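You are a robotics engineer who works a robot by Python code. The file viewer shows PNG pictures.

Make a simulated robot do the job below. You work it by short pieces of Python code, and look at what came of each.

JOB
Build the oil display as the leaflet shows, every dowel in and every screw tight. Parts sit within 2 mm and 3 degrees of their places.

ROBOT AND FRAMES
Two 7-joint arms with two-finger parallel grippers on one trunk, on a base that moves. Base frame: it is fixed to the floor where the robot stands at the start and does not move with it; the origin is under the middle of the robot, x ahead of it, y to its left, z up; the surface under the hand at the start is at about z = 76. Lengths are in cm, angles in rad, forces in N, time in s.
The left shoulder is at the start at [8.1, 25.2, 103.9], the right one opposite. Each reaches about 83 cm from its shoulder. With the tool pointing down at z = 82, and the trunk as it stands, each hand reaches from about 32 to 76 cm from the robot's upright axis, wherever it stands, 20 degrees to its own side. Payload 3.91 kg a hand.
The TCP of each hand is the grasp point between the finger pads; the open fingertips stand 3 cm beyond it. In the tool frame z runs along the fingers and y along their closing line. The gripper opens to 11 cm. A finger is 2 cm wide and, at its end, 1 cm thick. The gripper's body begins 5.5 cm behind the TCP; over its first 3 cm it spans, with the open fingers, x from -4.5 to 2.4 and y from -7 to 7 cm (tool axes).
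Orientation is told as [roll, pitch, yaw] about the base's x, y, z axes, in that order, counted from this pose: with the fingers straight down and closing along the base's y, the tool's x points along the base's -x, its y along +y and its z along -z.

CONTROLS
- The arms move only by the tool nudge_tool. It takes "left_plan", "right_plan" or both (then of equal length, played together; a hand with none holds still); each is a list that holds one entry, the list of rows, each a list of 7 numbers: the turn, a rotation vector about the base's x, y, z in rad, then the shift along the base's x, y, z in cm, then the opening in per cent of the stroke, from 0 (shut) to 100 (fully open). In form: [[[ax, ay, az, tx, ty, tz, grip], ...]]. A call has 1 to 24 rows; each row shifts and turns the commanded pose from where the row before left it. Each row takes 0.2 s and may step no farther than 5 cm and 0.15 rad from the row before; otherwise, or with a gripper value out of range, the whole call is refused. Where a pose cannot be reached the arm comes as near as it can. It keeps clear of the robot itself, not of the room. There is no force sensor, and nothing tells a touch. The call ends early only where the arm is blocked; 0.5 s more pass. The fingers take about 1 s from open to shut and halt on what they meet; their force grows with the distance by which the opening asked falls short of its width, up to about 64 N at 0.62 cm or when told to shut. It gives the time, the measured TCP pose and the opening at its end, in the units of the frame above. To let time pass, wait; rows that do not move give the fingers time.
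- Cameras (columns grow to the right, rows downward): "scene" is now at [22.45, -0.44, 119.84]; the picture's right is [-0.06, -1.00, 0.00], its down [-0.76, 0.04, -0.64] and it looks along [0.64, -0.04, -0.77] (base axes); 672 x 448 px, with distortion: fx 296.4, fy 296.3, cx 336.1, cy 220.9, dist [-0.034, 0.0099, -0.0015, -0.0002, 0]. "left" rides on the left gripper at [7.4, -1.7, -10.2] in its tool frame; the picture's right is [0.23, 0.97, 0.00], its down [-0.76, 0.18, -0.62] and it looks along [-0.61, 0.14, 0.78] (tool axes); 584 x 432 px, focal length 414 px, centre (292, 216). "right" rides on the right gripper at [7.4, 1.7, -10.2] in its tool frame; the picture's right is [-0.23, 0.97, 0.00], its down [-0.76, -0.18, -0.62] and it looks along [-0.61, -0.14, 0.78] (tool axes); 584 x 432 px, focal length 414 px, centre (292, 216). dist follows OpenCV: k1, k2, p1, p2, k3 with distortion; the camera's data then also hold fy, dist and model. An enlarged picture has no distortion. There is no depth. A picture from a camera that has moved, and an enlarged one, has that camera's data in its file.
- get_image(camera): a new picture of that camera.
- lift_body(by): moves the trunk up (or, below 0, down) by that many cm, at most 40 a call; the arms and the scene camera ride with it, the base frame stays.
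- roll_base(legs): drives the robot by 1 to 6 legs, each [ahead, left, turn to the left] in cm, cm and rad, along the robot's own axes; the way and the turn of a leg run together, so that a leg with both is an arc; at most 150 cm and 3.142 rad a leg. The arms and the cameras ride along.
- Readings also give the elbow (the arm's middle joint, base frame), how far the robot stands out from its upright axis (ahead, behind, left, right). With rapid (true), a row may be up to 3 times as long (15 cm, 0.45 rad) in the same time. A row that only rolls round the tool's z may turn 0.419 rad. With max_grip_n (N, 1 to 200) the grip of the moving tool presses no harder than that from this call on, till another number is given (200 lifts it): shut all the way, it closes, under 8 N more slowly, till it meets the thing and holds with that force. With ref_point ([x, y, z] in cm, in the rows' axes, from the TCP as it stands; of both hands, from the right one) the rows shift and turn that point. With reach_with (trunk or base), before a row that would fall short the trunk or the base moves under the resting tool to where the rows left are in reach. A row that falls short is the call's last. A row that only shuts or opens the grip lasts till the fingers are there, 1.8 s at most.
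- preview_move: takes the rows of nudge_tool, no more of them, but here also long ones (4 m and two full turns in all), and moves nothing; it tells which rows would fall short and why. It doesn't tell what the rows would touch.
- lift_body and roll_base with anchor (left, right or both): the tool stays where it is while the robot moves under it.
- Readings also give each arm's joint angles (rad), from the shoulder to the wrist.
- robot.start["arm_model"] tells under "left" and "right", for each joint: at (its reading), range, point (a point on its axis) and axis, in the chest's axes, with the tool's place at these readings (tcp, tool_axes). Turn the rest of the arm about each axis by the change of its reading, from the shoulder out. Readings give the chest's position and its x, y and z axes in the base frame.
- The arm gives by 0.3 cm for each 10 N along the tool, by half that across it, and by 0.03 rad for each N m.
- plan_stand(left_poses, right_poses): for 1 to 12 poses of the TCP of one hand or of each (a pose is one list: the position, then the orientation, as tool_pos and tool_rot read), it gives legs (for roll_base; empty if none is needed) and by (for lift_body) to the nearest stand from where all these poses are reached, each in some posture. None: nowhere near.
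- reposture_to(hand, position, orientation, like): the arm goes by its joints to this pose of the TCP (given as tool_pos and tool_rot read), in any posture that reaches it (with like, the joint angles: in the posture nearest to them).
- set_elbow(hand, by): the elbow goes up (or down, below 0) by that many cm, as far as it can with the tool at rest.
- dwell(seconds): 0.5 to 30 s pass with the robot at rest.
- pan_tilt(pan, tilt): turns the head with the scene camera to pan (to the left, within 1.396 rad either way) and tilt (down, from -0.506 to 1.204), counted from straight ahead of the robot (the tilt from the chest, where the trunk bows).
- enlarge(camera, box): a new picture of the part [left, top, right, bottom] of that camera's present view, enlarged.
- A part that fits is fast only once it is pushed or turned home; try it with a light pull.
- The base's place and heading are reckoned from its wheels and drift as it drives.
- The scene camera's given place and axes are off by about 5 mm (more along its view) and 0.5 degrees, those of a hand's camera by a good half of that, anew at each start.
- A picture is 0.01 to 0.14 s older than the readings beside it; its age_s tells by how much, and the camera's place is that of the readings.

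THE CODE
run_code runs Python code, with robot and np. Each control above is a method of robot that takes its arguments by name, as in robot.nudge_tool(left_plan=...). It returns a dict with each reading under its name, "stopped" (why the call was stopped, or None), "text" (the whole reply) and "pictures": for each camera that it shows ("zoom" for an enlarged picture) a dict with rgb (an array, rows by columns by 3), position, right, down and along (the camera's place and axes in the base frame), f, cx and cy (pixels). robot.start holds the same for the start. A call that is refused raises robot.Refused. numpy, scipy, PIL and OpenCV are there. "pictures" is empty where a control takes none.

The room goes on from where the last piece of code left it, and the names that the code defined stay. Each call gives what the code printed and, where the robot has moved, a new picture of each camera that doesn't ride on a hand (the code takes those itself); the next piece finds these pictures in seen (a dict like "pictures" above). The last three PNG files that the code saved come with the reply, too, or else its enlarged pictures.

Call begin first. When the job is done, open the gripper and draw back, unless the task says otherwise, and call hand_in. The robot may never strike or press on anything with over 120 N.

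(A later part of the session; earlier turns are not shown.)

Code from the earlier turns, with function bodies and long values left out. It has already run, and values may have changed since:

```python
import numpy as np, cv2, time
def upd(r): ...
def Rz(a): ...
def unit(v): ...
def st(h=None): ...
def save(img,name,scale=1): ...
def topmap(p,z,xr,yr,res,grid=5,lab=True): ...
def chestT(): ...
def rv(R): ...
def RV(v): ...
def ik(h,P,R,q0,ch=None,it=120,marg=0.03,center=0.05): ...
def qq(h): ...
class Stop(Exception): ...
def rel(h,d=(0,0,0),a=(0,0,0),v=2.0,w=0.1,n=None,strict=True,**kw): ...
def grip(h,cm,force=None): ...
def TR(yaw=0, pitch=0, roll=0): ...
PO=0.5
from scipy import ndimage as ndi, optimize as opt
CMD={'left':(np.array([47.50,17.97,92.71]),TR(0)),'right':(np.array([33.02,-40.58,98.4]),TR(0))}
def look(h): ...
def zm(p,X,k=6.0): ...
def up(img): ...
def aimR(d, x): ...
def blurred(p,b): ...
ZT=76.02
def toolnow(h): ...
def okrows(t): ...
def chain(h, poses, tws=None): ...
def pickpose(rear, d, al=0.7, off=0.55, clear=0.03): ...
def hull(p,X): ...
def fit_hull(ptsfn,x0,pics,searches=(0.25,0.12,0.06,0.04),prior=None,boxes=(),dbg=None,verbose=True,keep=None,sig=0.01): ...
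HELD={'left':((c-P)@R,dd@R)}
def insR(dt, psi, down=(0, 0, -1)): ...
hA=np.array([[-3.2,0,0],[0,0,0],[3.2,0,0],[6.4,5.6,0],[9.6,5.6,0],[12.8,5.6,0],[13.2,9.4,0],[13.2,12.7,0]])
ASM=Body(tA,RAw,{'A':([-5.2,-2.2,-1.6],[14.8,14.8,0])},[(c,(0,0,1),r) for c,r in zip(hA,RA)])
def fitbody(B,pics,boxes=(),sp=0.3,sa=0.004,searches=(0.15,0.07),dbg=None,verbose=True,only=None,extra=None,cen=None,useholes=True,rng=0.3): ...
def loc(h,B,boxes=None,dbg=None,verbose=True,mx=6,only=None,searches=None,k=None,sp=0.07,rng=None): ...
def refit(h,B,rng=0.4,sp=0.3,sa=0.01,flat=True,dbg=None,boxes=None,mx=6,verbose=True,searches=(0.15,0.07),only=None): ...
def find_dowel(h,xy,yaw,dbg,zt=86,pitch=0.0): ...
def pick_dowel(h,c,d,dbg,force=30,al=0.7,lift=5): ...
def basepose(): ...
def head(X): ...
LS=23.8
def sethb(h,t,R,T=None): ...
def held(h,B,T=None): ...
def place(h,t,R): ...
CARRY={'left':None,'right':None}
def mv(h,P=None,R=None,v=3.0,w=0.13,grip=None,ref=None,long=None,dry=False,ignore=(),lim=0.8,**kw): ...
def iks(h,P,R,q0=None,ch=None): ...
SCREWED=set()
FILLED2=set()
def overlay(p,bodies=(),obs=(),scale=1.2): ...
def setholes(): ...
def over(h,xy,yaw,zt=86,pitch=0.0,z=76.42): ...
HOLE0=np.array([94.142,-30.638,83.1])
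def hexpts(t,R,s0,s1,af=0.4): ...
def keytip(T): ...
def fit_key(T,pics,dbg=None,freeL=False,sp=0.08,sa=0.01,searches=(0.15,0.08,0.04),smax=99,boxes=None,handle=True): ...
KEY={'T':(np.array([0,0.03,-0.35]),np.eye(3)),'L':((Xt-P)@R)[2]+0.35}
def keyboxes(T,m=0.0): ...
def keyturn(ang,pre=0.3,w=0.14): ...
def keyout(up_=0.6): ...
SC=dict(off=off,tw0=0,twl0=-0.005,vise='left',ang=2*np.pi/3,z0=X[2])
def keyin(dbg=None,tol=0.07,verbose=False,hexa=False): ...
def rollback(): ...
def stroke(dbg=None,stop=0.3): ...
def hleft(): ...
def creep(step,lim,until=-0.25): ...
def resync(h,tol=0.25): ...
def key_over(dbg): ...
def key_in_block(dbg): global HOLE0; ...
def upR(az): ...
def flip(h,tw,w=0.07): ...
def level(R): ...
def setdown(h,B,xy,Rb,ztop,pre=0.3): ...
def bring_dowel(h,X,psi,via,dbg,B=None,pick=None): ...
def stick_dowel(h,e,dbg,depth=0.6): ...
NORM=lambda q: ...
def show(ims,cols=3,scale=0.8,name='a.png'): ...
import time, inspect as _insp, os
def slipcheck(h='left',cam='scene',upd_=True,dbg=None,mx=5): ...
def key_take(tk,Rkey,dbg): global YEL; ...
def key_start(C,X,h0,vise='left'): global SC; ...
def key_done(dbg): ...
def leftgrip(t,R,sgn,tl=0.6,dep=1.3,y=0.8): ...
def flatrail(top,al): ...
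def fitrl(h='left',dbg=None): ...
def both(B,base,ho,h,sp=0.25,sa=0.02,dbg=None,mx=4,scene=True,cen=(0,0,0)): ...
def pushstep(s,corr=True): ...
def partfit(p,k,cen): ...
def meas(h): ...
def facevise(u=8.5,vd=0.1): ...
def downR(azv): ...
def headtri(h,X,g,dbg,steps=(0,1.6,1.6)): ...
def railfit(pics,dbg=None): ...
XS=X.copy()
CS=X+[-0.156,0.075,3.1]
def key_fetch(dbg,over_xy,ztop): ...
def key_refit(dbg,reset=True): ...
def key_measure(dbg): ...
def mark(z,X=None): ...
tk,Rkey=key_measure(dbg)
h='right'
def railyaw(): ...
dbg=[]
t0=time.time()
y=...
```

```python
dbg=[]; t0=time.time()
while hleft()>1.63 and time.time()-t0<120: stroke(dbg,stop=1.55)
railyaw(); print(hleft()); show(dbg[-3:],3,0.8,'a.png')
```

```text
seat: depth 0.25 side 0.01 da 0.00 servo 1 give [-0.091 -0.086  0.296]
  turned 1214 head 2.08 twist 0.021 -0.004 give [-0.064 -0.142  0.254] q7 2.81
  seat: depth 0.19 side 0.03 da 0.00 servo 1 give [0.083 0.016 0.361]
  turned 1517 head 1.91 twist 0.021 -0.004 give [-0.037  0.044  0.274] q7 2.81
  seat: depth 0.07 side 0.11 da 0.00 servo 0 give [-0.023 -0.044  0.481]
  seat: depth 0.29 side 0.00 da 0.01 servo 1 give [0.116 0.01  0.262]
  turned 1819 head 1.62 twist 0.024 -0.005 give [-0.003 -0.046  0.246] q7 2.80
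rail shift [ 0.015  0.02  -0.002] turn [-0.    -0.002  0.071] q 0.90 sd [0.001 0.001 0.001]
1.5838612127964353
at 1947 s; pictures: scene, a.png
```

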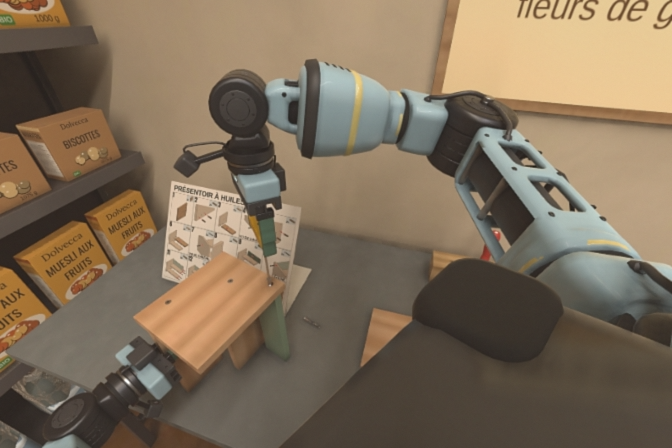

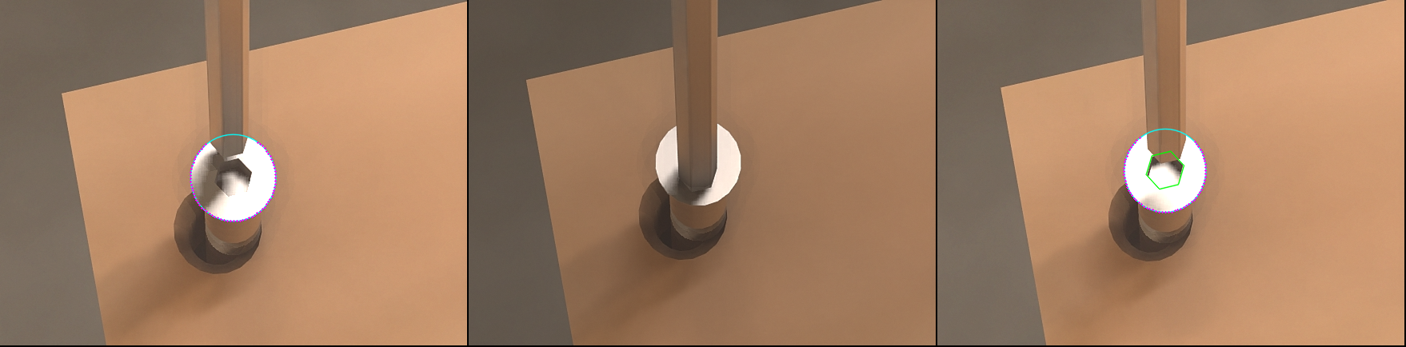

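```python
dbg=[]
creep(0.7,0.05,until=1.3); railyaw()
if SC['tw']<0.05: creep(0.7,0.05,until=1.05); railyaw()
print(hleft(),SC['tw']); p=look('right'); show(dbg[-2:]+[up(zm(p,SC['C'],6))],3,0.8,'a.png')
```

```text
seat: depth 0.18 side 0.03 da 0.00 servo 1 give [-0.1   -0.003  0.366]
  turned 1859 head 1.52 twist 0.021 -0.006 give [-0.16   0.063  0.119] q7 -1.76
  turned 1900 head 1.49 twist 0.025 -0.004 give [0.003 0.089 0.278] q7 -1.07
  turned 1940 head 1.48 twist 0.030 -0.003 give [-0.071  0.085  0.324] q7 -0.38
  turned 1980 head 1.45 twist 0.026 -0.004 give [-0.135  0.017  0.298] q7 0.33
  turned 2020 head 1.43 twist 0.023 -0.004 give [-0.074  0.081  0.309] q7 1.02
  turned 2060 head 1.43 twist 0.029 -0.004 give [-0.049  0.126  0.343] q7 1.71
  turned 2100 head 1.38 twist 0.023 -0.006 give [-0.103  0.077  0.28 ] q7 2.42
  seat: depth 0.26 side 0.01 da 0.00 servo 0 give [-0.07  -0.105  0.292]
  turned 2140 head 1.33 twist 0.027 -0.010 give [-0.198 -0.161  0.242] q7 -2.15
  turned 2180 head 1.29 twist 0.034 -0.010 give [-0.251 -0.097  0.296] q7 -1.46
rail shift [ 0.015  0.021 -0.001] turn [-0.001 -0.003  0.072] q 0.88 sd [0.001 0.001 0.001]
  turned 2220 head 1.26 twist 0.039 -0.009 give [-0.084 -0.087  0.297] q7 -0.77
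  turned 2260 head 1.26 twist 0.045 -0.012 give [-0.161 -0.046  0.336] q7 -0.08
  turned 2301 head 1.20 twist 0.033 -0.013 give [-0.165 -0.105  0.273] q7 0.62
  turned 2341 head 1.21 twist 0.036 -0.015 give [-0.103 -0.187  0.347] q7 1.31
  turned 2381 head 1.19 twist 0.034 -0.016 give [-0.089 -0.156  0.312] q7 2.01
  turned 2421 head 1.11 twist 0.031 -0.016 give [-0.04  -0.062  0.253] q7 2.71
  seat: depth 0.32 side 0.01 da 0.00 servo 1 give [-0.164 -0.112  0.232]
  turned 2461 head 1.05 twist 0.033 -0.008 give [-0.291 -0.064  0.286] q7 -1.88
rail shift [ 0.013  0.02  -0.002] turn [-0.002 -0.003  0.032] q 0.90 sd [0.001 0.001 0.001]
1.049084832086581 0.03340232183099921
at 1990 s; pictures: scene, a.png
```

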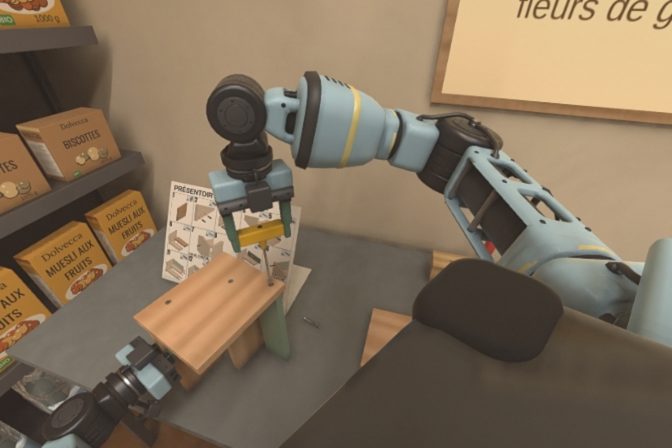

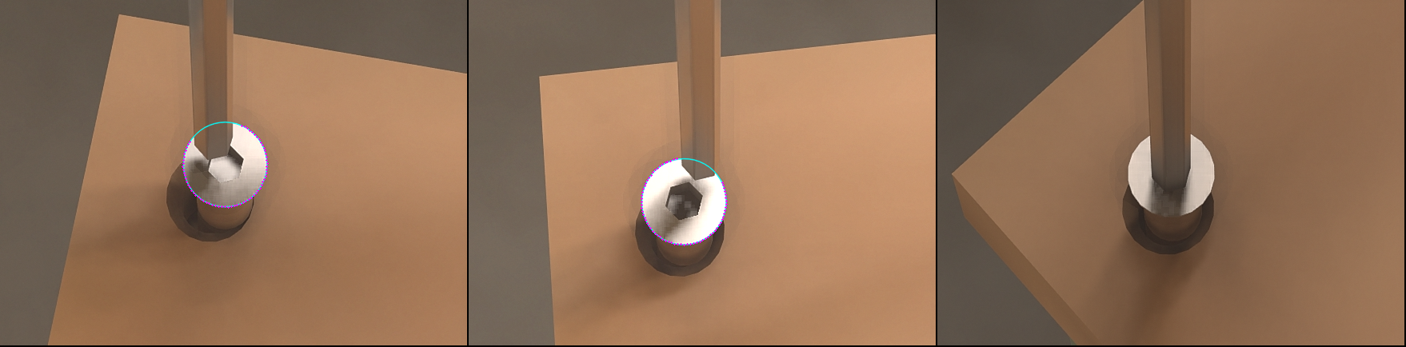

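```python
dbg=[]; keyturn(2.85-qq('right')[6]); t0=time.time()
while hleft()>0.33 and time.time()-t0<110: stroke(dbg)
railyaw(); print(hleft()); show(dbg[-3:],3,0.8,'a.png')
```

```text
turned 2732 head 0.89 twist 0.036 -0.012 give [-0.265 -0.126  0.369] q7 2.83
  seat: depth 0.29 side 0.00 da 0.00 servo 0 give [-0.038  0.021  0.255]
  turned 3035 head 0.61 twist 0.039 -0.015 give [-0.171  0.014  0.268] q7 2.80
  seat: depth 0.24 side 0.02 da 0.00 servo 0 give [ 0.167 -0.039  0.31 ]
  turned 3340 head 0.33 twist 0.042 -0.013 give [-0.019  0.009  0.219] q7 2.79
rail shift [ 0.013  0.022 -0.002] turn [-0.001 -0.004  0.032] q 0.87 sd [0.001 0.001 0.001]
0.31648893840521897
at 2028 s; pictures: scene, a.png
```

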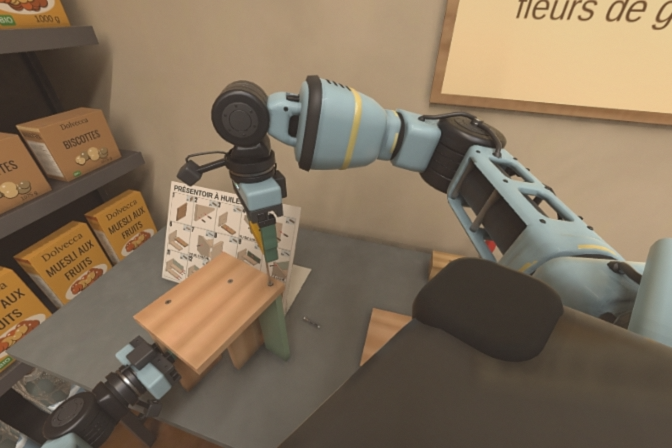

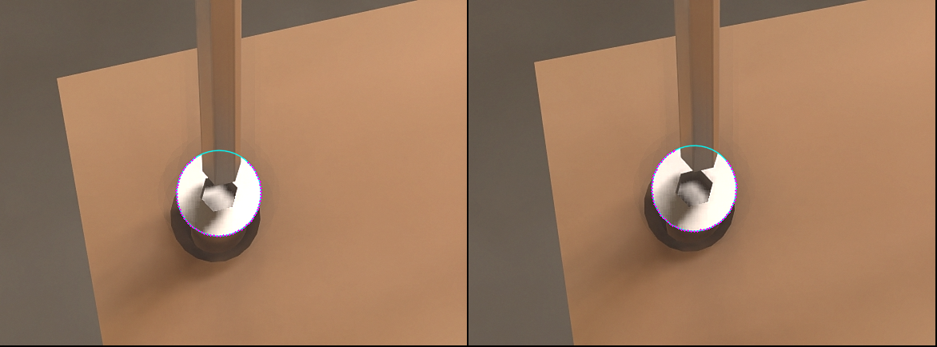

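```python
dbg=[]
stroke(dbg,stop=0.1); keyout(0.7); rollback(); keyin(dbg)
creep(0.26,0.058,until=-0.2); print(hleft(),SC['tw']); railyaw(); slipcheck(cam=None)
show(dbg[-3:],3,0.6,'a.png')
```

```text
seat: depth 0.24 side 0.02 da 0.00 servo 1 give [-0.096 -0.138  0.307]
  turned 3600 head 0.14 twist 0.045 -0.014 give [-0.139  0.009  0.264] q7 2.00
  seat: depth 0.30 side 0.00 da 0.00 servo 0 give [0.106 0.074 0.252]
  turned 3615 head 0.15 twist 0.046 -0.009 give [-0.043  0.054  0.321] q7 -2.01
  turned 3630 head 0.15 twist 0.040 -0.009 give [-0.025  0.176  0.309] q7 -1.75
  turned 3645 head 0.16 twist 0.045 -0.010 give [-0.048  0.01   0.325] q7 -1.49
  turned 3659 head 0.07 twist 0.048 -0.011 give [-0.043  0.06   0.227] q7 -1.24
  turned 3674 head 0.09 twist 0.042 -0.009 give [-0.002  0.024  0.322] q7 -0.97
  turned 3689 head 0.06 twist 0.049 -0.009 give [-0.062  0.036  0.284] q7 -0.72
  turned 3704 head 0.09 twist 0.047 -0.009 give [-0.063 -0.034  0.35 ] q7 -0.46
  turned 3719 head 0.06 twist 0.045 -0.010 give [-0.021  0.065  0.276] q7 -0.20
  turned 3734 head 0.00 twist 0.042 -0.011 give [-0.131  0.042  0.256] q7 0.07
  turned 3749 head -0.00 twist 0.045 -0.011 give [-0.089  0.026  0.306] q7 0.32
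  turned 3764 head 0.03 twist 0.048 -0.011 give [-0.019 -0.013  0.35 ] q7 0.58
  turned 3779 head -0.00 twist 0.048 -0.012 give [-0.082  0.033  0.276] q7 0.83
  turned 3794 head -0.02 twist 0.044 -0.011 give [-0.047  0.021  0.3  ] q7 1.10
  turned 3808 head 0.00 twist 0.059 -0.013 give [-0.033  0.122  0.33 ] q7 1.34
-0.07380232373070417 0.05901183230497656
rail shift [ 0.011  0.019 -0.002] turn [-0.003 -0.003  0.026] q 0.90 sd [0.001 0.001 0.001]
in-hand turn (tool axes) [ 0.002  0.004 -0.001] shift [0.05 0.01 0.01] q 0.86
at 2061 s; pictures: scene, a.png
```

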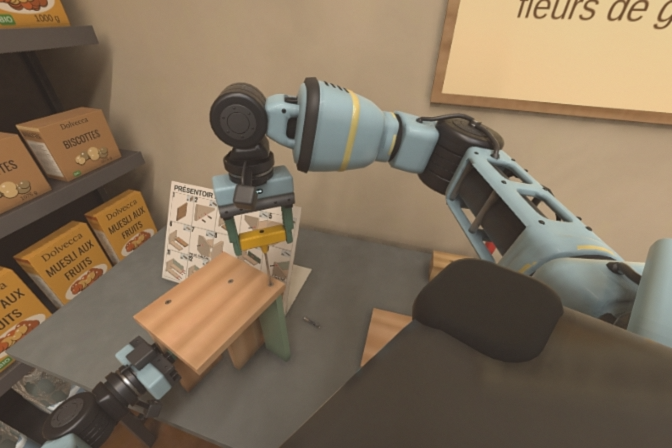

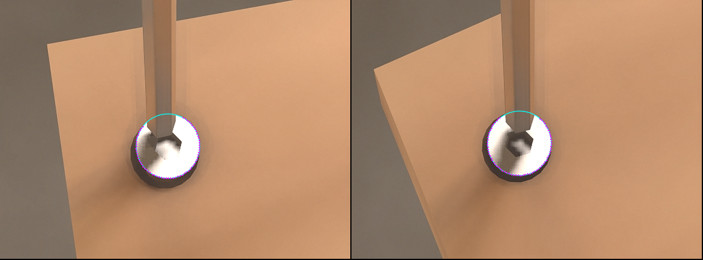

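```python
creep(0.052,0.098,until=hleft()-0.04); print(hleft(),SC['tw'],SC['twl']); slipcheck(cam=None); save(look('scene'),'a.png')
```

```text
turned 3811 head 0.00 twist 0.067 -0.014 give [-0.063  0.077  0.305] q7 1.38
  turned 3814 head -0.03 twist 0.073 -0.016 give [-0.12   0.076  0.264] q7 1.43
  turned 3817 head -0.02 twist 0.076 -0.019 give [-0.114  0.073  0.315] q7 1.48
  turned 3820 head -0.04 twist 0.084 -0.020 give [-0.148  0.052  0.288] q7 1.52
  turned 3823 head -0.00 twist 0.087 -0.024 give [-0.134  0.167  0.338] q7 1.57
  turned 3826 head -0.06 twist 0.096 -0.025 give [-0.145  0.196  0.246] q7 1.61
  turned 3829 head -0.05 twist 0.095 -0.029 give [-0.03   0.176  0.307] q7 1.66
  turned 3832 head -0.08 twist 0.106 -0.032 give [-0.055  0.136  0.273] q7 1.71
-0.09366544644278685 0.10575880240522788 -0.03198775506093484
in-hand turn (tool axes) [ 0.002  0.003 -0.   ] shift [0.04 0.01 0.01] q 0.88
at 2065 s; pictures: scene, a.png
```

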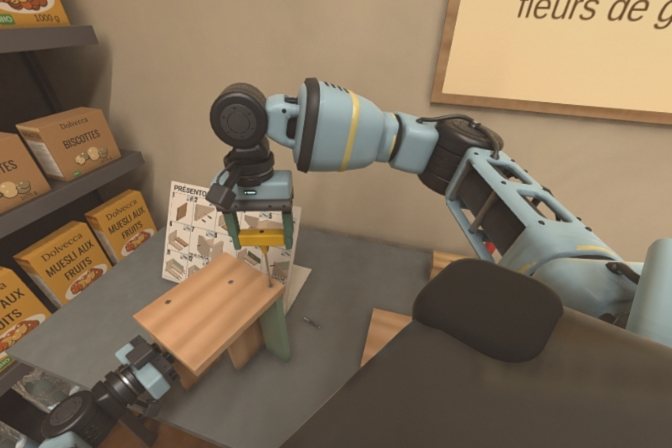

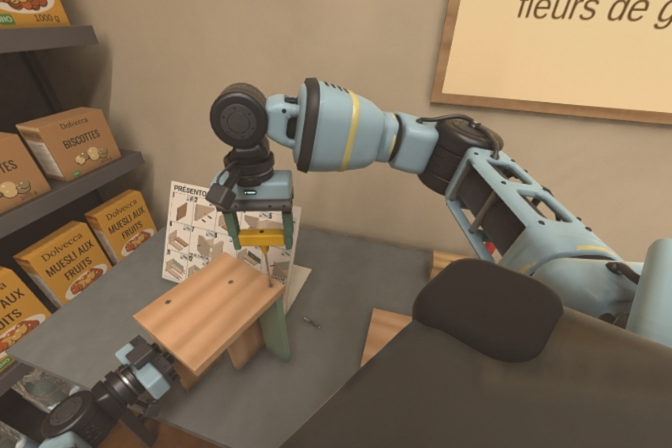

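```python
h='right'; dbg=[]
key_done(dbg); held('left',ASM); railyaw(); key_over(dbg); key_in_block(dbg); st(h); SCREWED.add(7); setholes(); show(dbg,3,0.7,'a.png'); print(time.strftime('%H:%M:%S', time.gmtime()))
```

```text
left twist -0.004191372297520001 right 0.0020935858040112554
  resync right [-0.051 -0.155 -1.185] [0.    0.001 0.02 ]
rail shift [ 0.008  0.013 -0.003] turn [-0.001  0.     0.024] q 0.84 sd [0.001 0.001 0.001]
  resync right [-0.03   0.123  0.27 ] [ 0.001 -0.005  0.001]
  hole [-0.185 -0.131  0.   ] err [-0.217 -0.208 -1.787] q 1.00
  hole [-0.016 -0.005  0.   ] err [0.076 0.142 0.031] q 1.00
  hole [-0.03  -0.007  0.   ] err [-0.037  0.041 -0.092] q 1.00
Traceback (most recent call last):
  File "code231", line 3, in <module>
    key_done(dbg); held('left',ASM); railyaw(); key_over(dbg); key_in_block(dbg); st(h); SCREWED.add(7); setholes(); show(dbg,3,0.7,'a.png'); print(time.strftime('%H:%M:%S', time.gmtime()))
                                                               ~~~~~~~~~~~~^^^^^
Stop: key meets the block [-0.204 -0.023  0.85 ]
at 2079 s; pictures: scene, 5208_zoom.png, 5211_zoom.png, 5214_zoom.png
```

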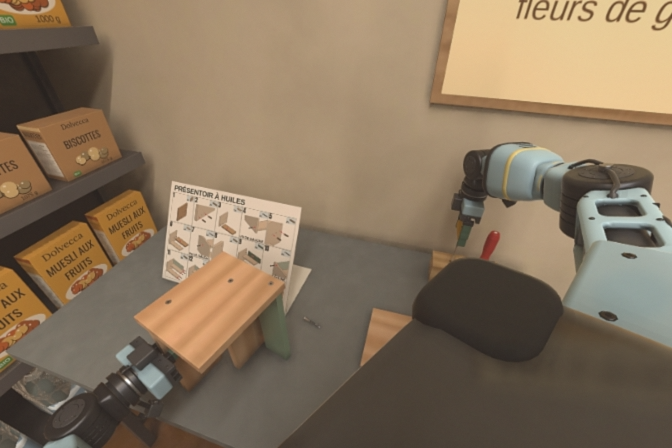

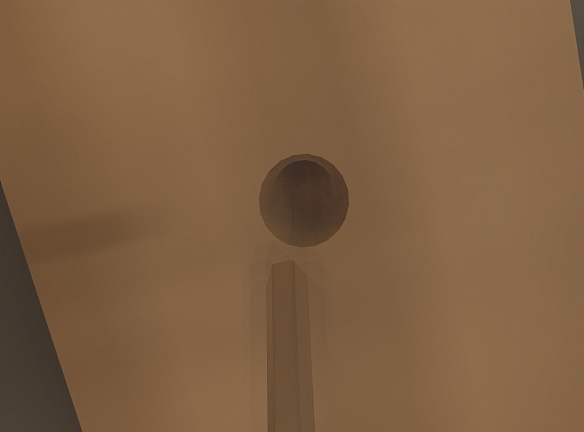

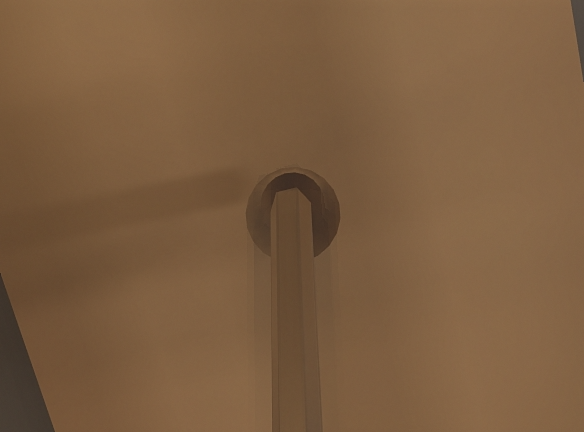

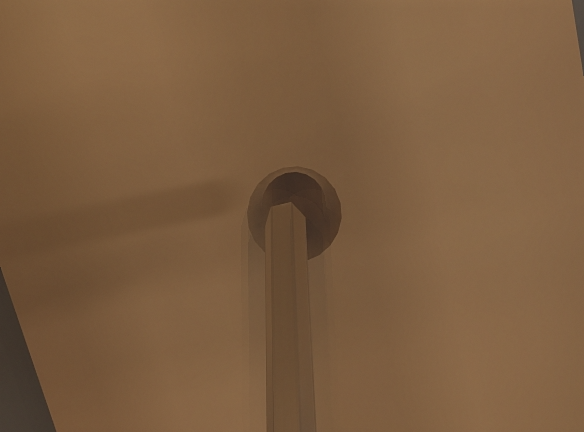

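```python
h='right'; p=look(h); dbg=[up(zm(p,HOLE0,5))]
rel(h,(0,0,0.9),v=0.3); rel(h,(0,0,3),v=1); resync(h); rel(h,(0,-1.2,0))
key_refit(dbg,reset=False); show(dbg,3,0.8,'a.png')
```

```text
key in hand [ 0.01   0.047 -0.159] [-0.003  0.011 -0.   ] tip [ 0.158  0.082 12.84 ] q 0.97
at 2082 s; pictures: scene, a.png
```

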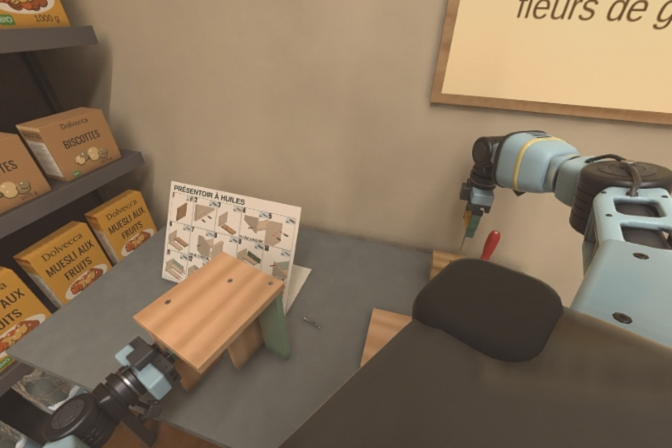

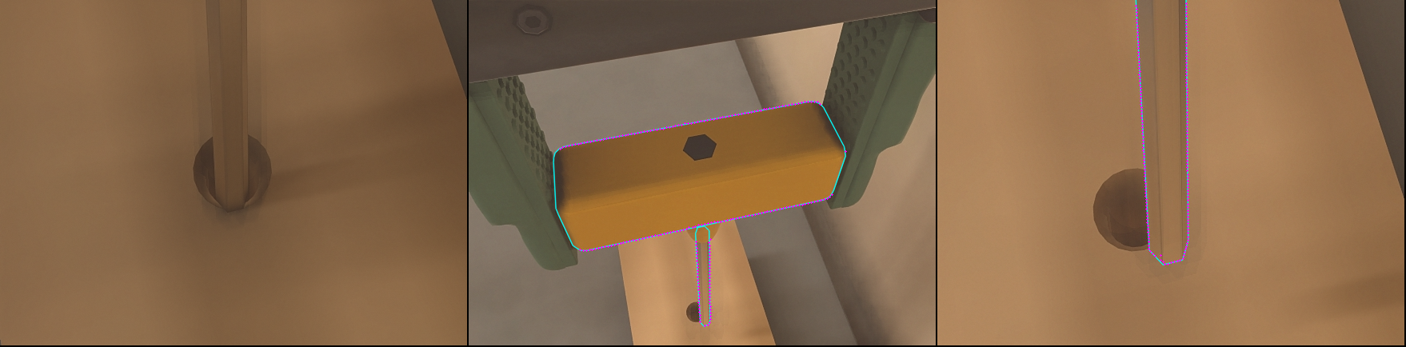

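```python
lib='''
def key_scan(z,T,rng=0.05):
    t,Q=KEY['T']; best=[]; im=blurred(z,1.0); gy,gx=np.gradient(np.log(im+8),axis=(0,1))
    for a in np.arange(-rng,rng,0.001):
        Qa=RV([0,a,0])@Q; c=t+Q[:,2]*1.2; ta=c-Qa[:,2]*1.2
        tw,Rw=T[0]+T[1]@ta,T[1]@Qa; uv,Xh=hull(z,hexpts(tw,Rw,KEY['L']-1.2,KEY['L'])); s=(Xh-tw)@Rw[:,2]; sc=[]; n=len(uv)
        for i in range(n):
            j=(i+1)%n
            if max(s[i],s[j])<KEY['L']-0.1: continue
            tg=unit(uv[j]-uv[i]); P=np.linspace(uv[i],uv[j],12)[1:-1]-PO
            g=np.stack([ndi.map_coordinates(gx[...,k],[P[:,1],P[:,0]],order=1,mode='nearest')*tg[1]-ndi.map_coordinates(gy[...,k],[P[:,1],P[:,0]],order=1,mode='nearest')*tg[0] for k in range(3)],1)
            sc.append(np.sqrt(np.linalg.norm(g.mean(0))))
        best.append((np.mean(sc),a,ta,Qa))
    best.sort(key=lambda b:-b[0]); print('  scan',[(round(b[0],3),round(b[1],3)) for b in best[:6]]); KEY['T']=best[0][2:]
def key_refit(dbg,reset=False):
    h='right'; p=look(h); P,R=p['tool']; d_=[]; pics=[zm(p,P+R@[0,0,1],1.5),zm(p,P+R@[0,0,11.5],6)]
    KEY['T'],_=fit_key(p['tool'],pics,sp=0.1,sa=0.015,searches=(0.15,0.08),smax=12.3); key_scan(pics[1],p['tool'])
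    KEY['T'],_=fit_key(p['tool'],pics,dbg=d_,sp=0.1,sa=0.015,searches=(0.04,))
    print('key in hand',KEY['T'][0],rv(KEY['T'][1]),'tip',keytip((np.zeros(3),np.eye(3))),'q %.2f'%fit_hull.q); dbg+=[up(i) for i in d_[1:]]
'''
exec(lib); open('lib41.py','w').write(lib)
dbg=[]; key_refit(dbg); show(dbg,3,1,'a.png')
```

```text
scan [(np.float64(0.245), np.float64(0.002)), (np.float64(0.235), np.float64(0.001)), (np.float64(0.234), np.float64(0.003)), (np.float64(0.215), np.float64(0.0)), (np.float64(0.206), np.float64(0.004)), (np.float64(0.193), np.float64(-0.001))]
key in hand [ 0.006  0.045 -0.154] [-0.003  0.012 -0.001] tip [ 0.159  0.082 12.845] q 0.97
at 2082 s; pictures: a.png
```

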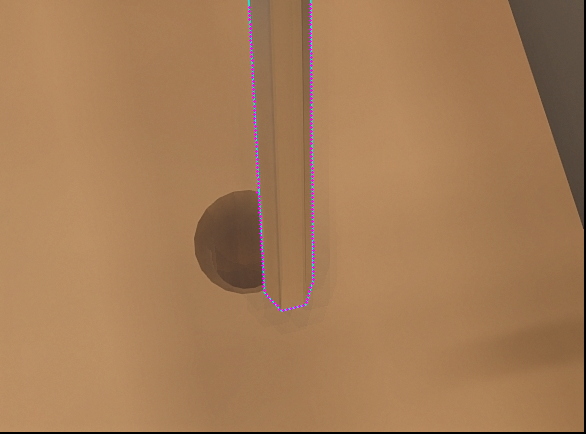

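```python
h='right'; dbg=[]
rel(h,HOLE0+[0,0,2.6]-keytip(toolnow(h)),v=1); key_in_block(dbg); st(h); SCREWED.add(7); setholes(); show(dbg,3,0.7,'a.png')
```

```text
hole [0.036 0.088 0.   ] err [ 0.106  0.046 -1.505] q 1.00
  hole [-0.071 -0.017  0.   ] err [-0.037  0.05  -0.122] q 1.00
  tip [ 93.675 -30.543  76.887] give [-0.051  0.184  0.015]
right [93.79, -30.41, 97.66] [0.003, 0.0, 1.526] gap 10.99 q [1.456, 1.443, -1.527, 0.916, 1.695, -1.356, -1.07] elb [65.58, -41.11, 123.0]
at 2089 s; pictures: scene, a.png
```

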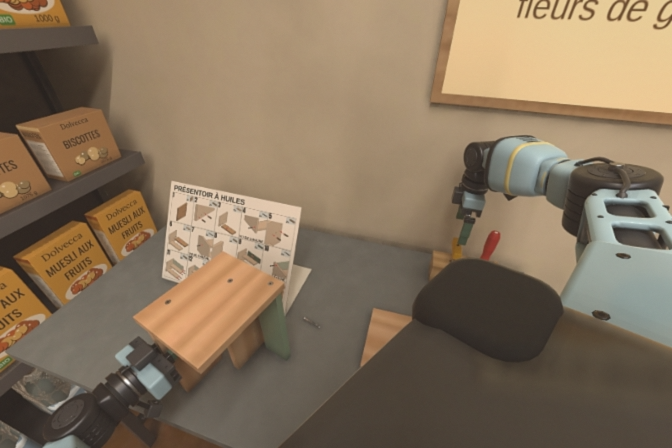

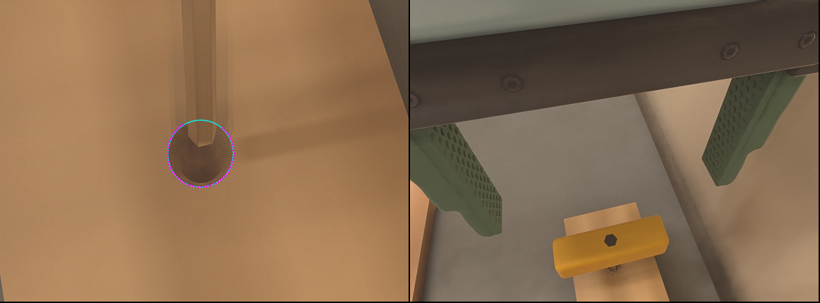

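```python
mv('right',[80,-30,104],TR(0.8,0)); resync('right')
h='left'; t,R,T=slipcheck(cam=None); sethb(h,t,R,T)
rel(h,(0,0,2.5),v=0.6); resync(h); t,R_,T=slipcheck(cam=None); sethb(h,t,R_,T)
Rl=aimR([np.cos(-0.45),np.sin(-0.45),0],[0,0,-1]); mv(h,[44,18,95.5],Rl,v=2,lim=1.5); resync(h)
flip(h,-np.pi); t,R,T=slipcheck(); sethb(h,t,R,T)
Rn=upR(-0.55+np.pi/2); P,R=place(h,[44.5,13,ZT+1.6],Rn); print([q.round(2) for q in iks(h,P,R) if NORM(q)]); print(chain(h,[(P+[0,0,6],R),(P,R)]))
mv(h,P+[0,0,6],R,v=2,lim=1.2); setdown(h,ASM,(44.5,13),Rn,ZT+1.6,pre=0.2)
ASM.t[2]=ZT+1.6; ASM.R=level(ASM.R)
rel(h,(0,0,0.2),v=0.3); grip(h,5); CARRY[h]=None; rel(h,-11*CMD[h][1][:,2],v=1.5); resync(h); grip(h,11)
p=refit(h,ASM,rng=0.6); ASM.R=level(ASM.R); ASM.t[2]=ZT+1.6; print(ASM.t,np.arctan2(ASM.R[1,0],ASM.R[0,0])); st(h)
show([overlay(p,[ASM])],1,1,'a.png')
```

```text
in-hand turn (tool axes) [ 0.001  0.01  -0.001] shift [-0.1   0.01  0.  ] q 0.93
  resync left [ 0.212  0.122 -0.055] [-0.     0.004  0.004]
in-hand turn (tool axes) [0.    0.002 0.001] shift [-0.02 -0.    0.  ] q 0.91
clear [(4.4, 'load', 'table', 0), (5.0, 'load', 'ownarm', 44), (7.4, 'load', 'leaflet', 44), (9.4, 'camera', 'table', 0), (11.7, 'body', 'table', 28)] q [ 0.843  0.313 -1.076  1.363  2.406 -0.593  1.432]
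left [43.8, 17.9, 95.33] [-0.993, 1.565, 1.702] gap 1.56 q [0.85, 0.321, -1.096, 1.368, 2.429, -0.579, 1.412] elb [-2.99, 20.19, 100.25]
in-hand turn (tool axes) [-0.001  0.003 -0.012] shift [ 0.14 -0.01 -0.04] q 0.99 | scene: [-0.005 -0.006 -0.006] q 0.85 up [-0.002 -0.006  1.   ]
[array([ 0.74,  0.14, -1.05,  1.05,  2.4 , -0.8 ,  1.19])]
every row is in reach
set down, give [-0.036  0.041  0.137] origin [44.374 13.077 77.625] tilt [-0.002 -0.002]
fitbody segs 33 holes 0 med 0.0056 inl 0.83 x [ 0.    -0.001  0.002  0.01  -0.001  0.075] sd [0.013 0.007 0.007]
[44.386 13.054 77.62 ] -0.5485136117797051
left [35.11, 18.69, 86.5] [-0.044, 1.558, 2.549] gap 10.99 q [0.67, 0.386, -0.974, 1.22, 2.436, -0.916, 1.21] elb [-7.32, 17.39, 97.62]
at 2114 s; pictures: scene, a.png
```

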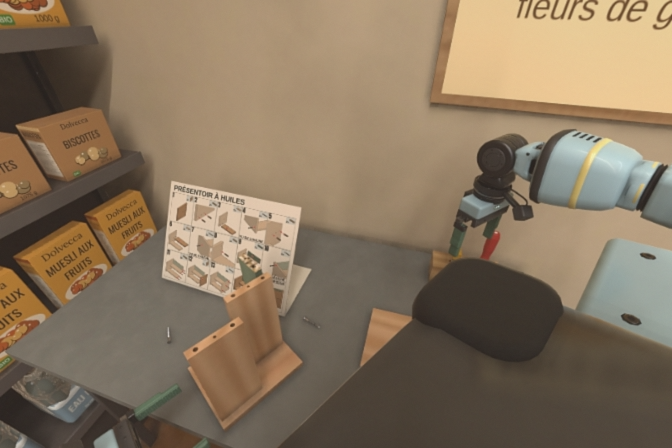

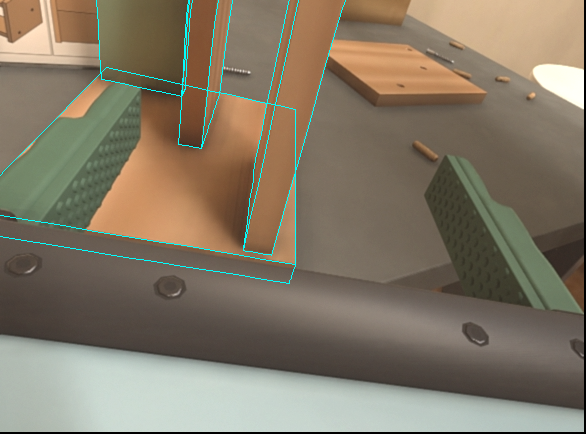

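```python
h='right'; grip(h,11)
P,R=over(h,(68,-41),0.2,zt=100); mv(h,P,R); resync(h); st(h)
p=look(h); save(topmap(p,76.4,(52,84),(-55,-27),0.035,grid=2),'a.png')
H2=[(13.2,9.4),(6.4,5.6),(12.8,5.6),(-3.2,0),(3.2,0)]
dt0=unit([-0.765,0.0,0.643]); tip0=np.array([0.085,0.05,3.4])+1.5*dt0
for c in H2:
    X=ASM.W([*c,LS]); print(c,X.round(1))
    for psi in (0.7,1.1,1.5,2.0,2.4):
        Ri=insR(dt0,psi); s=[]
        for z in (0,5):
            q,e1,e2=ik(h,X+[0,0,z]-Ri@tip0,Ri,np.array([1.5,1.0,-1.4,2.2,0.8 if psi<1.8 else 1.9,-1.1,-1.9 if psi<1.8 else 2.5]),center=0.0); s.append((q.round(2),round(e1,2)))
        print('   ',psi,s[0],s[1][0][3],s[1][1])
```

```text
right [60.7, -40.71, 100.0] [-0.001, -0.002, 0.196] gap 10.99 q [1.573, 2.484, -1.761, 2.388, 1.447, -1.26, 0.714] elb [40.23, -61.71, 128.77]
(13.2, 9.4) [ 60.6  14.2 101.4]
    0.7 (array([ 1.46,  0.83, -1.48,  2.15,  0.46, -1.61, -1.54]), np.float64(0.0)) 2.18 0.0
    1.1 (array([ 1.45,  1.04, -1.47,  2.2 ,  0.53, -1.16, -1.89]), np.float64(0.0)) 2.23 0.0
    1.5 (array([ 1.48,  1.18, -1.49,  2.11,  0.88, -0.72, -2.45]), np.float64(0.0)) 2.13 0.0
    2.0 (array([ 1.4 ,  1.16, -1.35,  1.82,  1.82, -0.71,  2.59]), np.float64(0.0)) 1.85 0.0
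    2.4 (array([ 1.4 ,  1.02, -1.29,  1.51,  2.16, -1.07,  1.99]), np.float64(0.0)) 1.54 0.0
(6.4, 5.6) [ 52.8  14.5 101.4]
    0.7 (array([ 1.45,  0.64, -1.51,  2.22,  0.45, -1.83, -1.42]), np.float64(0.0)) 2.25 0.0
    1.1 (array([ 1.44,  0.87, -1.5 ,  2.32,  0.45, -1.4 , -1.73]), np.float64(0.0)) 2.35 0.0
    1.5 (array([ 1.45,  1.06, -1.49,  2.27,  0.66, -0.91, -2.18]), np.float64(0.0)) 2.3 0.0
    2.0 (array([ 1.16,  1.08, -1.09,  2.04,  1.44, -0.78,  2.97]), np.float64(0.0)) 2.07 0.0
    2.4 (array([ 1.39,  1.02, -1.32,  1.77,  2.03, -0.92,  2.23]), np.float64(0.0)) 1.79 0.0
(12.8, 5.6) [ 58.2  11.2 101.4]
    0.7 (array([ 1.44,  0.85, -1.49,  2.29,  0.45, -1.7 , -1.48]), np.float64(0.0)) 2.31 0.0
    1.1 (array([ 1.43,  1.09, -1.48,  2.34,  0.49, -1.22, -1.82]), np.float64(0.0)) 2.37 0.0
    1.5 (array([ 1.45,  1.25, -1.49,  2.24,  0.79, -0.75, -2.36]), np.float64(0.0)) 2.27 0.0
    2.0 (array([ 1.38,  1.25, -1.37,  1.97,  1.76, -0.66,  2.68]), np.float64(0.0)) 2.0 0.0
    2.4 (array([ 1.38,  1.12, -1.3 ,  1.69,  2.15, -1.01,  2.05]), np.float64(0.0)) 1.71 0.0
(-3.2, 0) [ 41.7  14.7 101.4]
    0.7 (array([ 1.68,  0.29, -1.76,  2.21,  0.67, -1.97, -1.01]), np.float64(0.0)) 2.23 0.0
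    1.1 (array([ 1.44,  0.54, -1.56,  2.37,  0.4 , -1.74, -1.54]), np.float64(0.0)) 2.4 0.0
    1.5 (array([ 1.44,  0.79, -1.54,  2.41,  0.47, -1.26, -1.9 ]), np.float64(0.0)) 2.45 0.0
    2.0 (array([ 0.54,  0.34, -0.32,  2.27,  0.87, -1.55,  2.96]), np.float64(0.0)) 2.29 0.0
    2.4 (array([ 1.42,  0.94, -1.4 ,  2.04,  1.71, -0.75,  2.67]), np.float64(0.0)) 2.06 0.0
(3.2, 0) [ 47.1  11.4 101.4]
    0.7 (array([ 1.58,  0.52, -1.68,  2.34,  0.54, -1.97, -1.16]), np.float64(0.0)) 2.37 0.0
    1.1 (array([ 1.42,  0.78, -1.54,  2.47,  0.39, -1.61, -1.61]), np.float64(0.0)) 2.48 0.43
    1.5 (array([ 1.42,  1.03, -1.51,  2.46,  0.52, -1.09, -2.01]), np.float64(0.0)) 2.48 0.17
    2.0 (array([ 0.53,  0.68, -0.31,  2.26,  1.12, -1.33,  2.97]), np.float64(0.0)) 2.29 0.0
    2.4 (array([ 1.38,  1.09, -1.35,  2.02,  1.89, -0.8 ,  2.43]), np.float64(0.0)) 2.04 0.0
at 2116 s; pictures: scene, a.png
```

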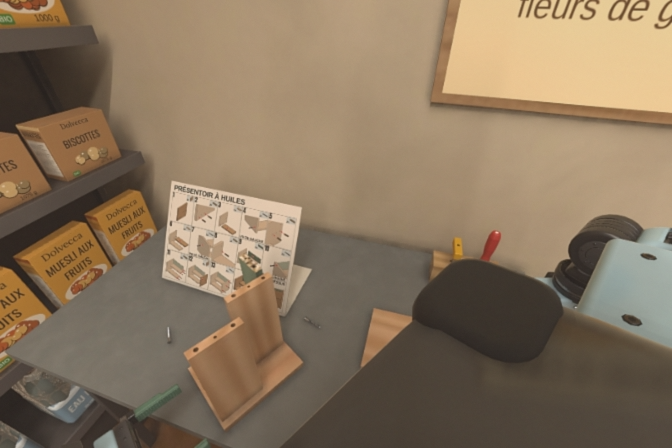

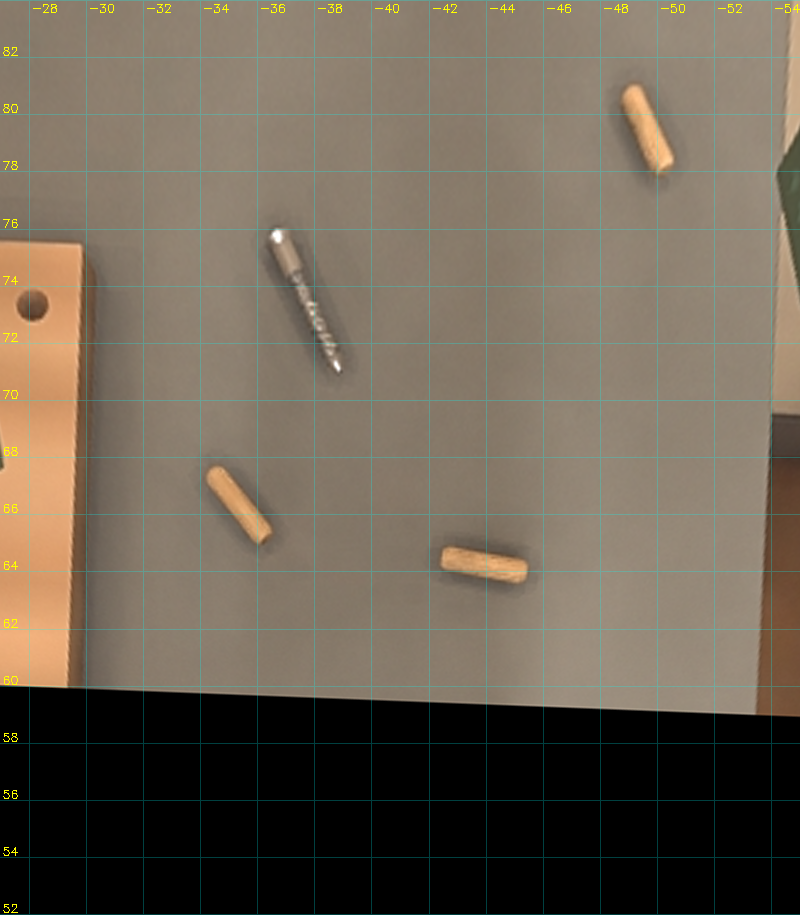

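```python
h='right'
DW={'d8':((79.5,-49.65),(0.92,0.38)),'d5':((66.3,-35.3),(0.8,0.6)),'d6':((64.25,-43.9),(0.13,0.99)),'d7':((58.2,-43.4),(1,0)),'d2':((48.4,-7.6),(1,0.1))}
for k,(c,d) in DW.items():
    for s in (1,-1):
        dd=s*unit([*d,0]); Pg,Rg=pickpose(np.r_[c,76.42]-1.5*dd,dd,al=0.7,off=0.55)
        print(k,s,[q.round(2) for q in iks(h,Pg,Rg) if NORM(q)],'| up',[q.round(2)[[1,3]] for q in iks(h,Pg+[0,0,6],Rg) if NORM(q)])
```

```text
d8 1 [array([ 2.19,  2.45, -2.49,  1.47,  1.51, -0.26, -0.34])] | up [array([2.36, 1.64]), array([2.25, 1.64])]
d8 -1 [] | up []
d5 1 [] | up [array([2.51, 2.16])]
d5 -1 [array([ 1.17,  1.36, -1.95,  1.36,  1.89, -1.3 , -2.94])] | up [array([1.5 , 1.53])]
d6 1 [array([ 2.11,  2.54, -2.46,  1.5 ,  2.17, -0.87, -1.83])] | up [array([2.54, 1.67])]
d6 -1 [array([-0.56,  1.09,  0.07,  1.8 ,  0.82, -1.68,  2.94])] | up [array([1.94, 1.97])]
d7 1 [] | up []
d7 -1 [array([ 1.1 ,  1.6 , -2.19,  1.48,  2.39, -0.97, -2.92]), array([ 2.59,  2.43, -2.54,  1.48,  1.27, -1.87, -2.69])] | up [array([1.88, 1.65])]
d2 1 [array([ 1.01,  0.64, -1.95,  2.1 ,  0.26, -1.9 ,  2.63])] | up [array([0.62, 2.28])]
d2 -1 [array([ 1.23,  1.  , -1.86,  1.64,  2.03, -0.97, -1.96])] | up [array([1.1 , 1.81])]
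at 2116 s; pictures: none, as the robot has not moved
```

```python
def chturn(th,dxy=(0,0)):
    Rc,tc=chestT(); b=basepose(); Q=Rz(th-b[2]); c=np.r_[b[:2],0]; return Q@Rc,c+Q@(tc-c)+np.r_[dxy,0]
for th in (0.3,0.55):
    ch=chturn(th); print('== heading',th)
    for k,(c,d) in DW.items():
        o=[]
        for s in (1,-1):
            dd=s*unit([*d,0]); Pg,Rg=pickpose(np.r_[c,76.42]-1.5*dd,dd,al=0.7,off=0.55)
            o.append([q.round(1) for q in iks(h,Pg+[0,0,2],Rg,q0=np.array([1,1.2,-1.3,1.8,1.2,-1,0]),ch=ch) if NORM(q)])
        print(k,o)
    for c in H2:
        X=ASM.W([*c,LS]); Ri=insR(dt0,1.3); q,e1,e2=ik(h,X-Ri@tip0,Ri,np.array([1.5,0.6,-1.4,2.0,0.8,-1.1,-1.9]),center=0.0,ch=ch)
        q2,e3,e2=ik(h,X+[0,0,5],TR(1,0),np.array([1.5,0.6,-1.4,1.5,1.5,-1.6,0.5]),center=0.0,ch=ch); print(c,q.round(1),round(e1,2),'press',q2.round(1),round(e3,2))
```

```text
== heading 0.3
d8 [[array([ 0.8,  1.1, -1.2,  1.2,  1.2, -0.4,  0.1]), array([ 1.5,  1.1, -2.2,  1.2,  0.8, -0. ,  1. ])], []]
d5 [[array([ 0.5,  1.1, -0.9,  1.8,  0.6, -0.6,  0.5])], []]
d6 [[array([ 0.7,  1.2, -1. ,  1.4,  2.2, -0.8, -1.6])], [array([ 0.9,  0.6, -1. ,  1.3,  0.5, -2. ,  2.5])]]
d7 [[], [array([ 1.1,  0.8, -1.4,  1. ,  1.7, -1.7, -2.7])]]
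d2 [[array([ 1. ,  0.2, -1.7,  1.8,  0.1, -1.7,  1.9])], [array([ 1.2,  0.1, -1.4,  0.8,  1.6, -1.7, -2.2])]]
(13.2, 9.4) [ 1.6  0.2 -1.6  1.4  1.1 -0.7 -2.7] 0.0 press [ 1.7 -0.4 -1.4  0.5  1.4 -1.5  0.2] 2.94
(6.4, 5.6) [ 1.6  0.2 -1.6  1.7  0.8 -0.8 -2.4] 0.0 press [ 1.7 -0.4 -1.4  0.7  1.4 -1.6  0.4] 2.09
(12.8, 5.6) [ 1.6  0.3 -1.6  1.6  1.  -0.7 -2.6] 0.0 press [ 1.8 -0.4 -1.6  0.6  1.6 -1.6  0.2] 0.15
(-3.2, 0) [ 1.5  0.  -1.6  1.9  0.6 -1.1 -2.1] 0.0 press [ 1.7 -0.4 -1.4  1.1  1.4 -1.7  0.8] 2.09
(3.2, 0) [ 1.5  0.2 -1.6  1.9  0.7 -1.  -2.2] 0.0 press [ 1.7 -0.3 -1.4  1.1  1.4 -1.7  0.7] 0.0
== heading 0.55
d8 [[array([ 0.2,  1.4, -0.8,  1.4,  0.8, -0.1,  0.8])], []]
d5 [[array([-0.1,  1.4, -0.6,  1.9,  0.1, -0.4,  1.3])], []]
d6 [[array([-0.2,  1.5, -0.5,  1.5,  2.8, -0.6, -2. ])], [array([ 0.7,  1. , -0.9,  1.6,  0.8, -1.9,  2.8])]]
d7 [[], [array([ 0.9,  1.2, -1.4,  1.3,  1.8, -1.5, -2.6])]]
d2 [[array([ 0.9,  0.4, -1.7,  1.9,  0.1, -1.8,  2. ])], [array([ 1.1,  0.4, -1.4,  1.2,  1.7, -1.5, -2. ])]]
(13.2, 9.4) [ 1.6  0.5 -1.5  1.7  0.9 -0.8 -2.4] 0.0 press [ 1.7 -0.1 -1.4  0.8  1.4 -1.6  0.4] 0.0
(6.4, 5.6) [ 1.5  0.4 -1.5  1.9  0.7 -1.  -2.2] 0.0 press [ 1.7 -0.  -1.4  1.1  1.4 -1.7  0.7] 0.0
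(12.8, 5.6) [ 1.5  0.6 -1.5  1.9  0.8 -0.9 -2.4] 0.0 press [ 1.7  0.1 -1.4  1.1  1.4 -1.7  0.6] 0.0
(-3.2, 0) [ 1.5  0.3 -1.6  2.1  0.5 -1.2 -1.9] 0.0 press [ 1.7 -0.1 -1.4  1.3  1.4 -1.7  1. ] 0.0
(3.2, 0) [ 1.5  0.4 -1.6  2.1  0.6 -1.1 -2.1] 0.0 press [ 1.7  0.  -1.4  1.4  1.4 -1.7  0.9] 0.0
at 2116 s; pictures: none, as the robot has not moved
```

```python
mv('right',[68,-16,102],TR(0.6,0)); resync('right'); st('right')
mv('left',CMD['left'][0]+[-3,8,6]); resync('left')
b=basepose(); 
r=upd(robot.roll_base(legs=[[0,0,float(0.35-b[2])]],anchor='both')); print(r['stopped'])
for hh_ in ('left','right'): CMD[hh_]=toolnow(hh_)
print(basepose()); st()
t0,R0_=ASM.t.copy(),ASM.R.copy(); p=refit('left',ASM,rng=1.2,sp=0.8,sa=0.02); ASM.R=level(ASM.R); ASM.t[2]=ZT+1.6; print(ASM.t-t0,rv(ASM.R@R0_.T))
head(ASM.W([5,5,15])); ps=look('scene'); show([overlay(p,[ASM]),overlay(ps,[ASM],['B','holder','leaflet'])],2,1,'a.png')
```

```text
right [67.9, -16.1, 101.93] [-0.001, 0.005, 0.598] gap 10.99 q [1.595, 1.623, -1.548, 2.131, 1.51, -1.457, 0.915] elb [63.05, -46.19, 124.75]
  resync left [-0.21  -0.157  0.12 ] [0.002 0.006 0.005]
None
[ 12.52 -16.43   0.37]
left [31.33, 26.98, 92.43] [-0.398, 1.557, 2.205] gap 10.99 q [-0.346, 0.969, -0.033, 1.784, 2.88, -0.787, 0.963] elb [-11.68, 30.22, 106.92]
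right [67.91, -15.32, 101.96] [0.002, 0.001, 0.612] gap 10.99 q [1.672, 0.572, -1.569, 1.47, 1.51, -1.524, 0.654] elb [55.87, -43.76, 122.85]
fitbody segs 46 holes 0 med 0.0092 inl 0.84 x [ 0.002 -0.002  0.005 -0.126  0.182  0.093] sd [0.009 0.006 0.005]
[-0.119  0.136  0.   ] [0.    0.    0.005]
at 2128 s; pictures: scene, a.png
```

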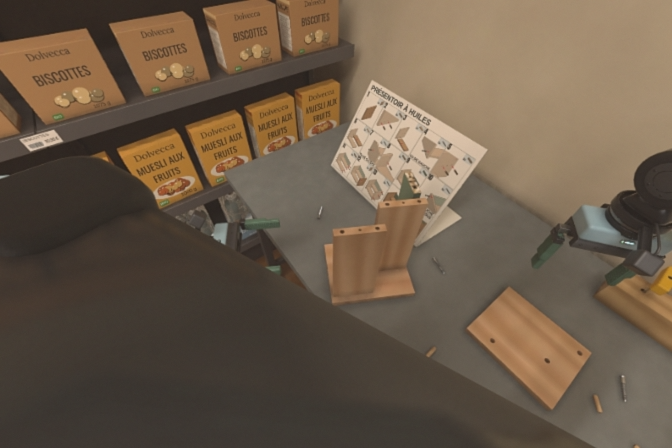

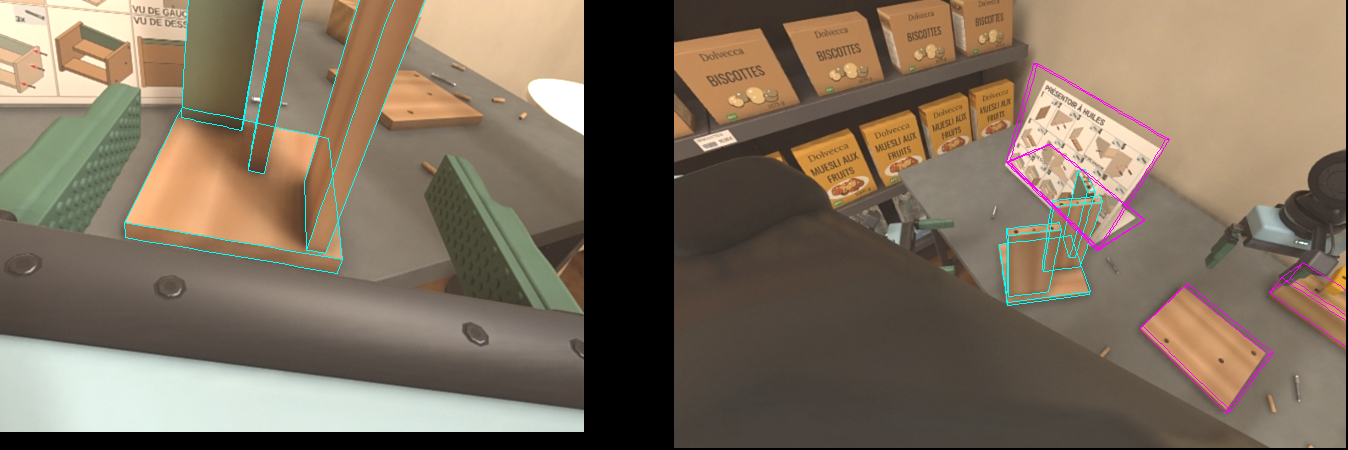

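```python
def get_dowel(xy,yaw,dbg):
    h='right'; grip(h,4); P,R=over(h,xy,yaw,zt=88); mv(h,P+[0,0,7],R); resync(h)
    c,d=find_dowel(h,xy,yaw,dbg,zt=87)
    if d@[np.cos(yaw),np.sin(yaw),0]<0: d=-d
    Pg,Rg=pickpose(c-1.5*d,d,al=0.7,off=0.55); m=chain(h,[(Pg+[0,0,6]-Rg[:,2],Rg),(Pg,Rg)])
    if not okrows(m): raise Stop(m[:300])
    pick_dowel(h,c,d,dbg,lift=6); resync(h); st(h)
def put_dowel(c,psi,dbg):
    h='right'; X=ASM.W([*c,LS]); ct,dt=HELD[h]
    mv(h,np.r_[CMD[h][0][:2],98],TR(np.arctan2(-CMD[h][1][1,0],-CMD[h][1][0,0]),0.2)); mv(h,[62,-12,110],TR(1.6,0.0)); resync(h)
    e=bring_dowel(h,X,psi,X+[2,-4,8],dbg,pick=lambda q:NORM(q) and q[6]<-1 and q[0]>0.8)
    stick_dowel(h,e,dbg); ASM.extra.append((np.array([c[0]-.45,c[1]-.45,LS]),np.array([c[0]+.45,c[1]+.45,LS+2.4]))); FILLED2.add(hA.index(c)); setholes()
    dbg.append(overlay(look(h),[ASM])); mv(h,[60,-10,110],TR(1.8,0.0),long=None); resync(h); st(h)
print(hA, FILLED2)
dbg=[]; get_dowel((79.5,-49.65),0.39,dbg); show(dbg,2,0.6,'a.png')
```

```text
[[-3.2  0.   0. ]
 [ 0.   0.   0. ]
 [ 3.2  0.   0. ]
 [ 6.4  5.6  0. ]
 [ 9.6  5.6  0. ]
 [12.8  5.6  0. ]
 [13.2  9.4  0. ]
 [13.2 12.7  0. ]] set()
dowel at [ 79.635 -49.233  76.427] [-0.906 -0.422  0.   ] L 3.26 W 0.83 q 1.00
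at grasp, err [-0.011 -0.04  -0.006]
gap 0.59 held (array([0.064, 0.021, 3.381]), array([-0.762, -0.022,  0.647])) q 0.98
right [77.82, -50.09, 87.59] [0.001, -0.698, 0.438] gap 0.62 q [1.168, 1.321, -1.552, 1.459, 1.292, -0.319, 0.25] elb [43.1, -65.77, 118.65]
at 2143 s; pictures: scene, a.png
```

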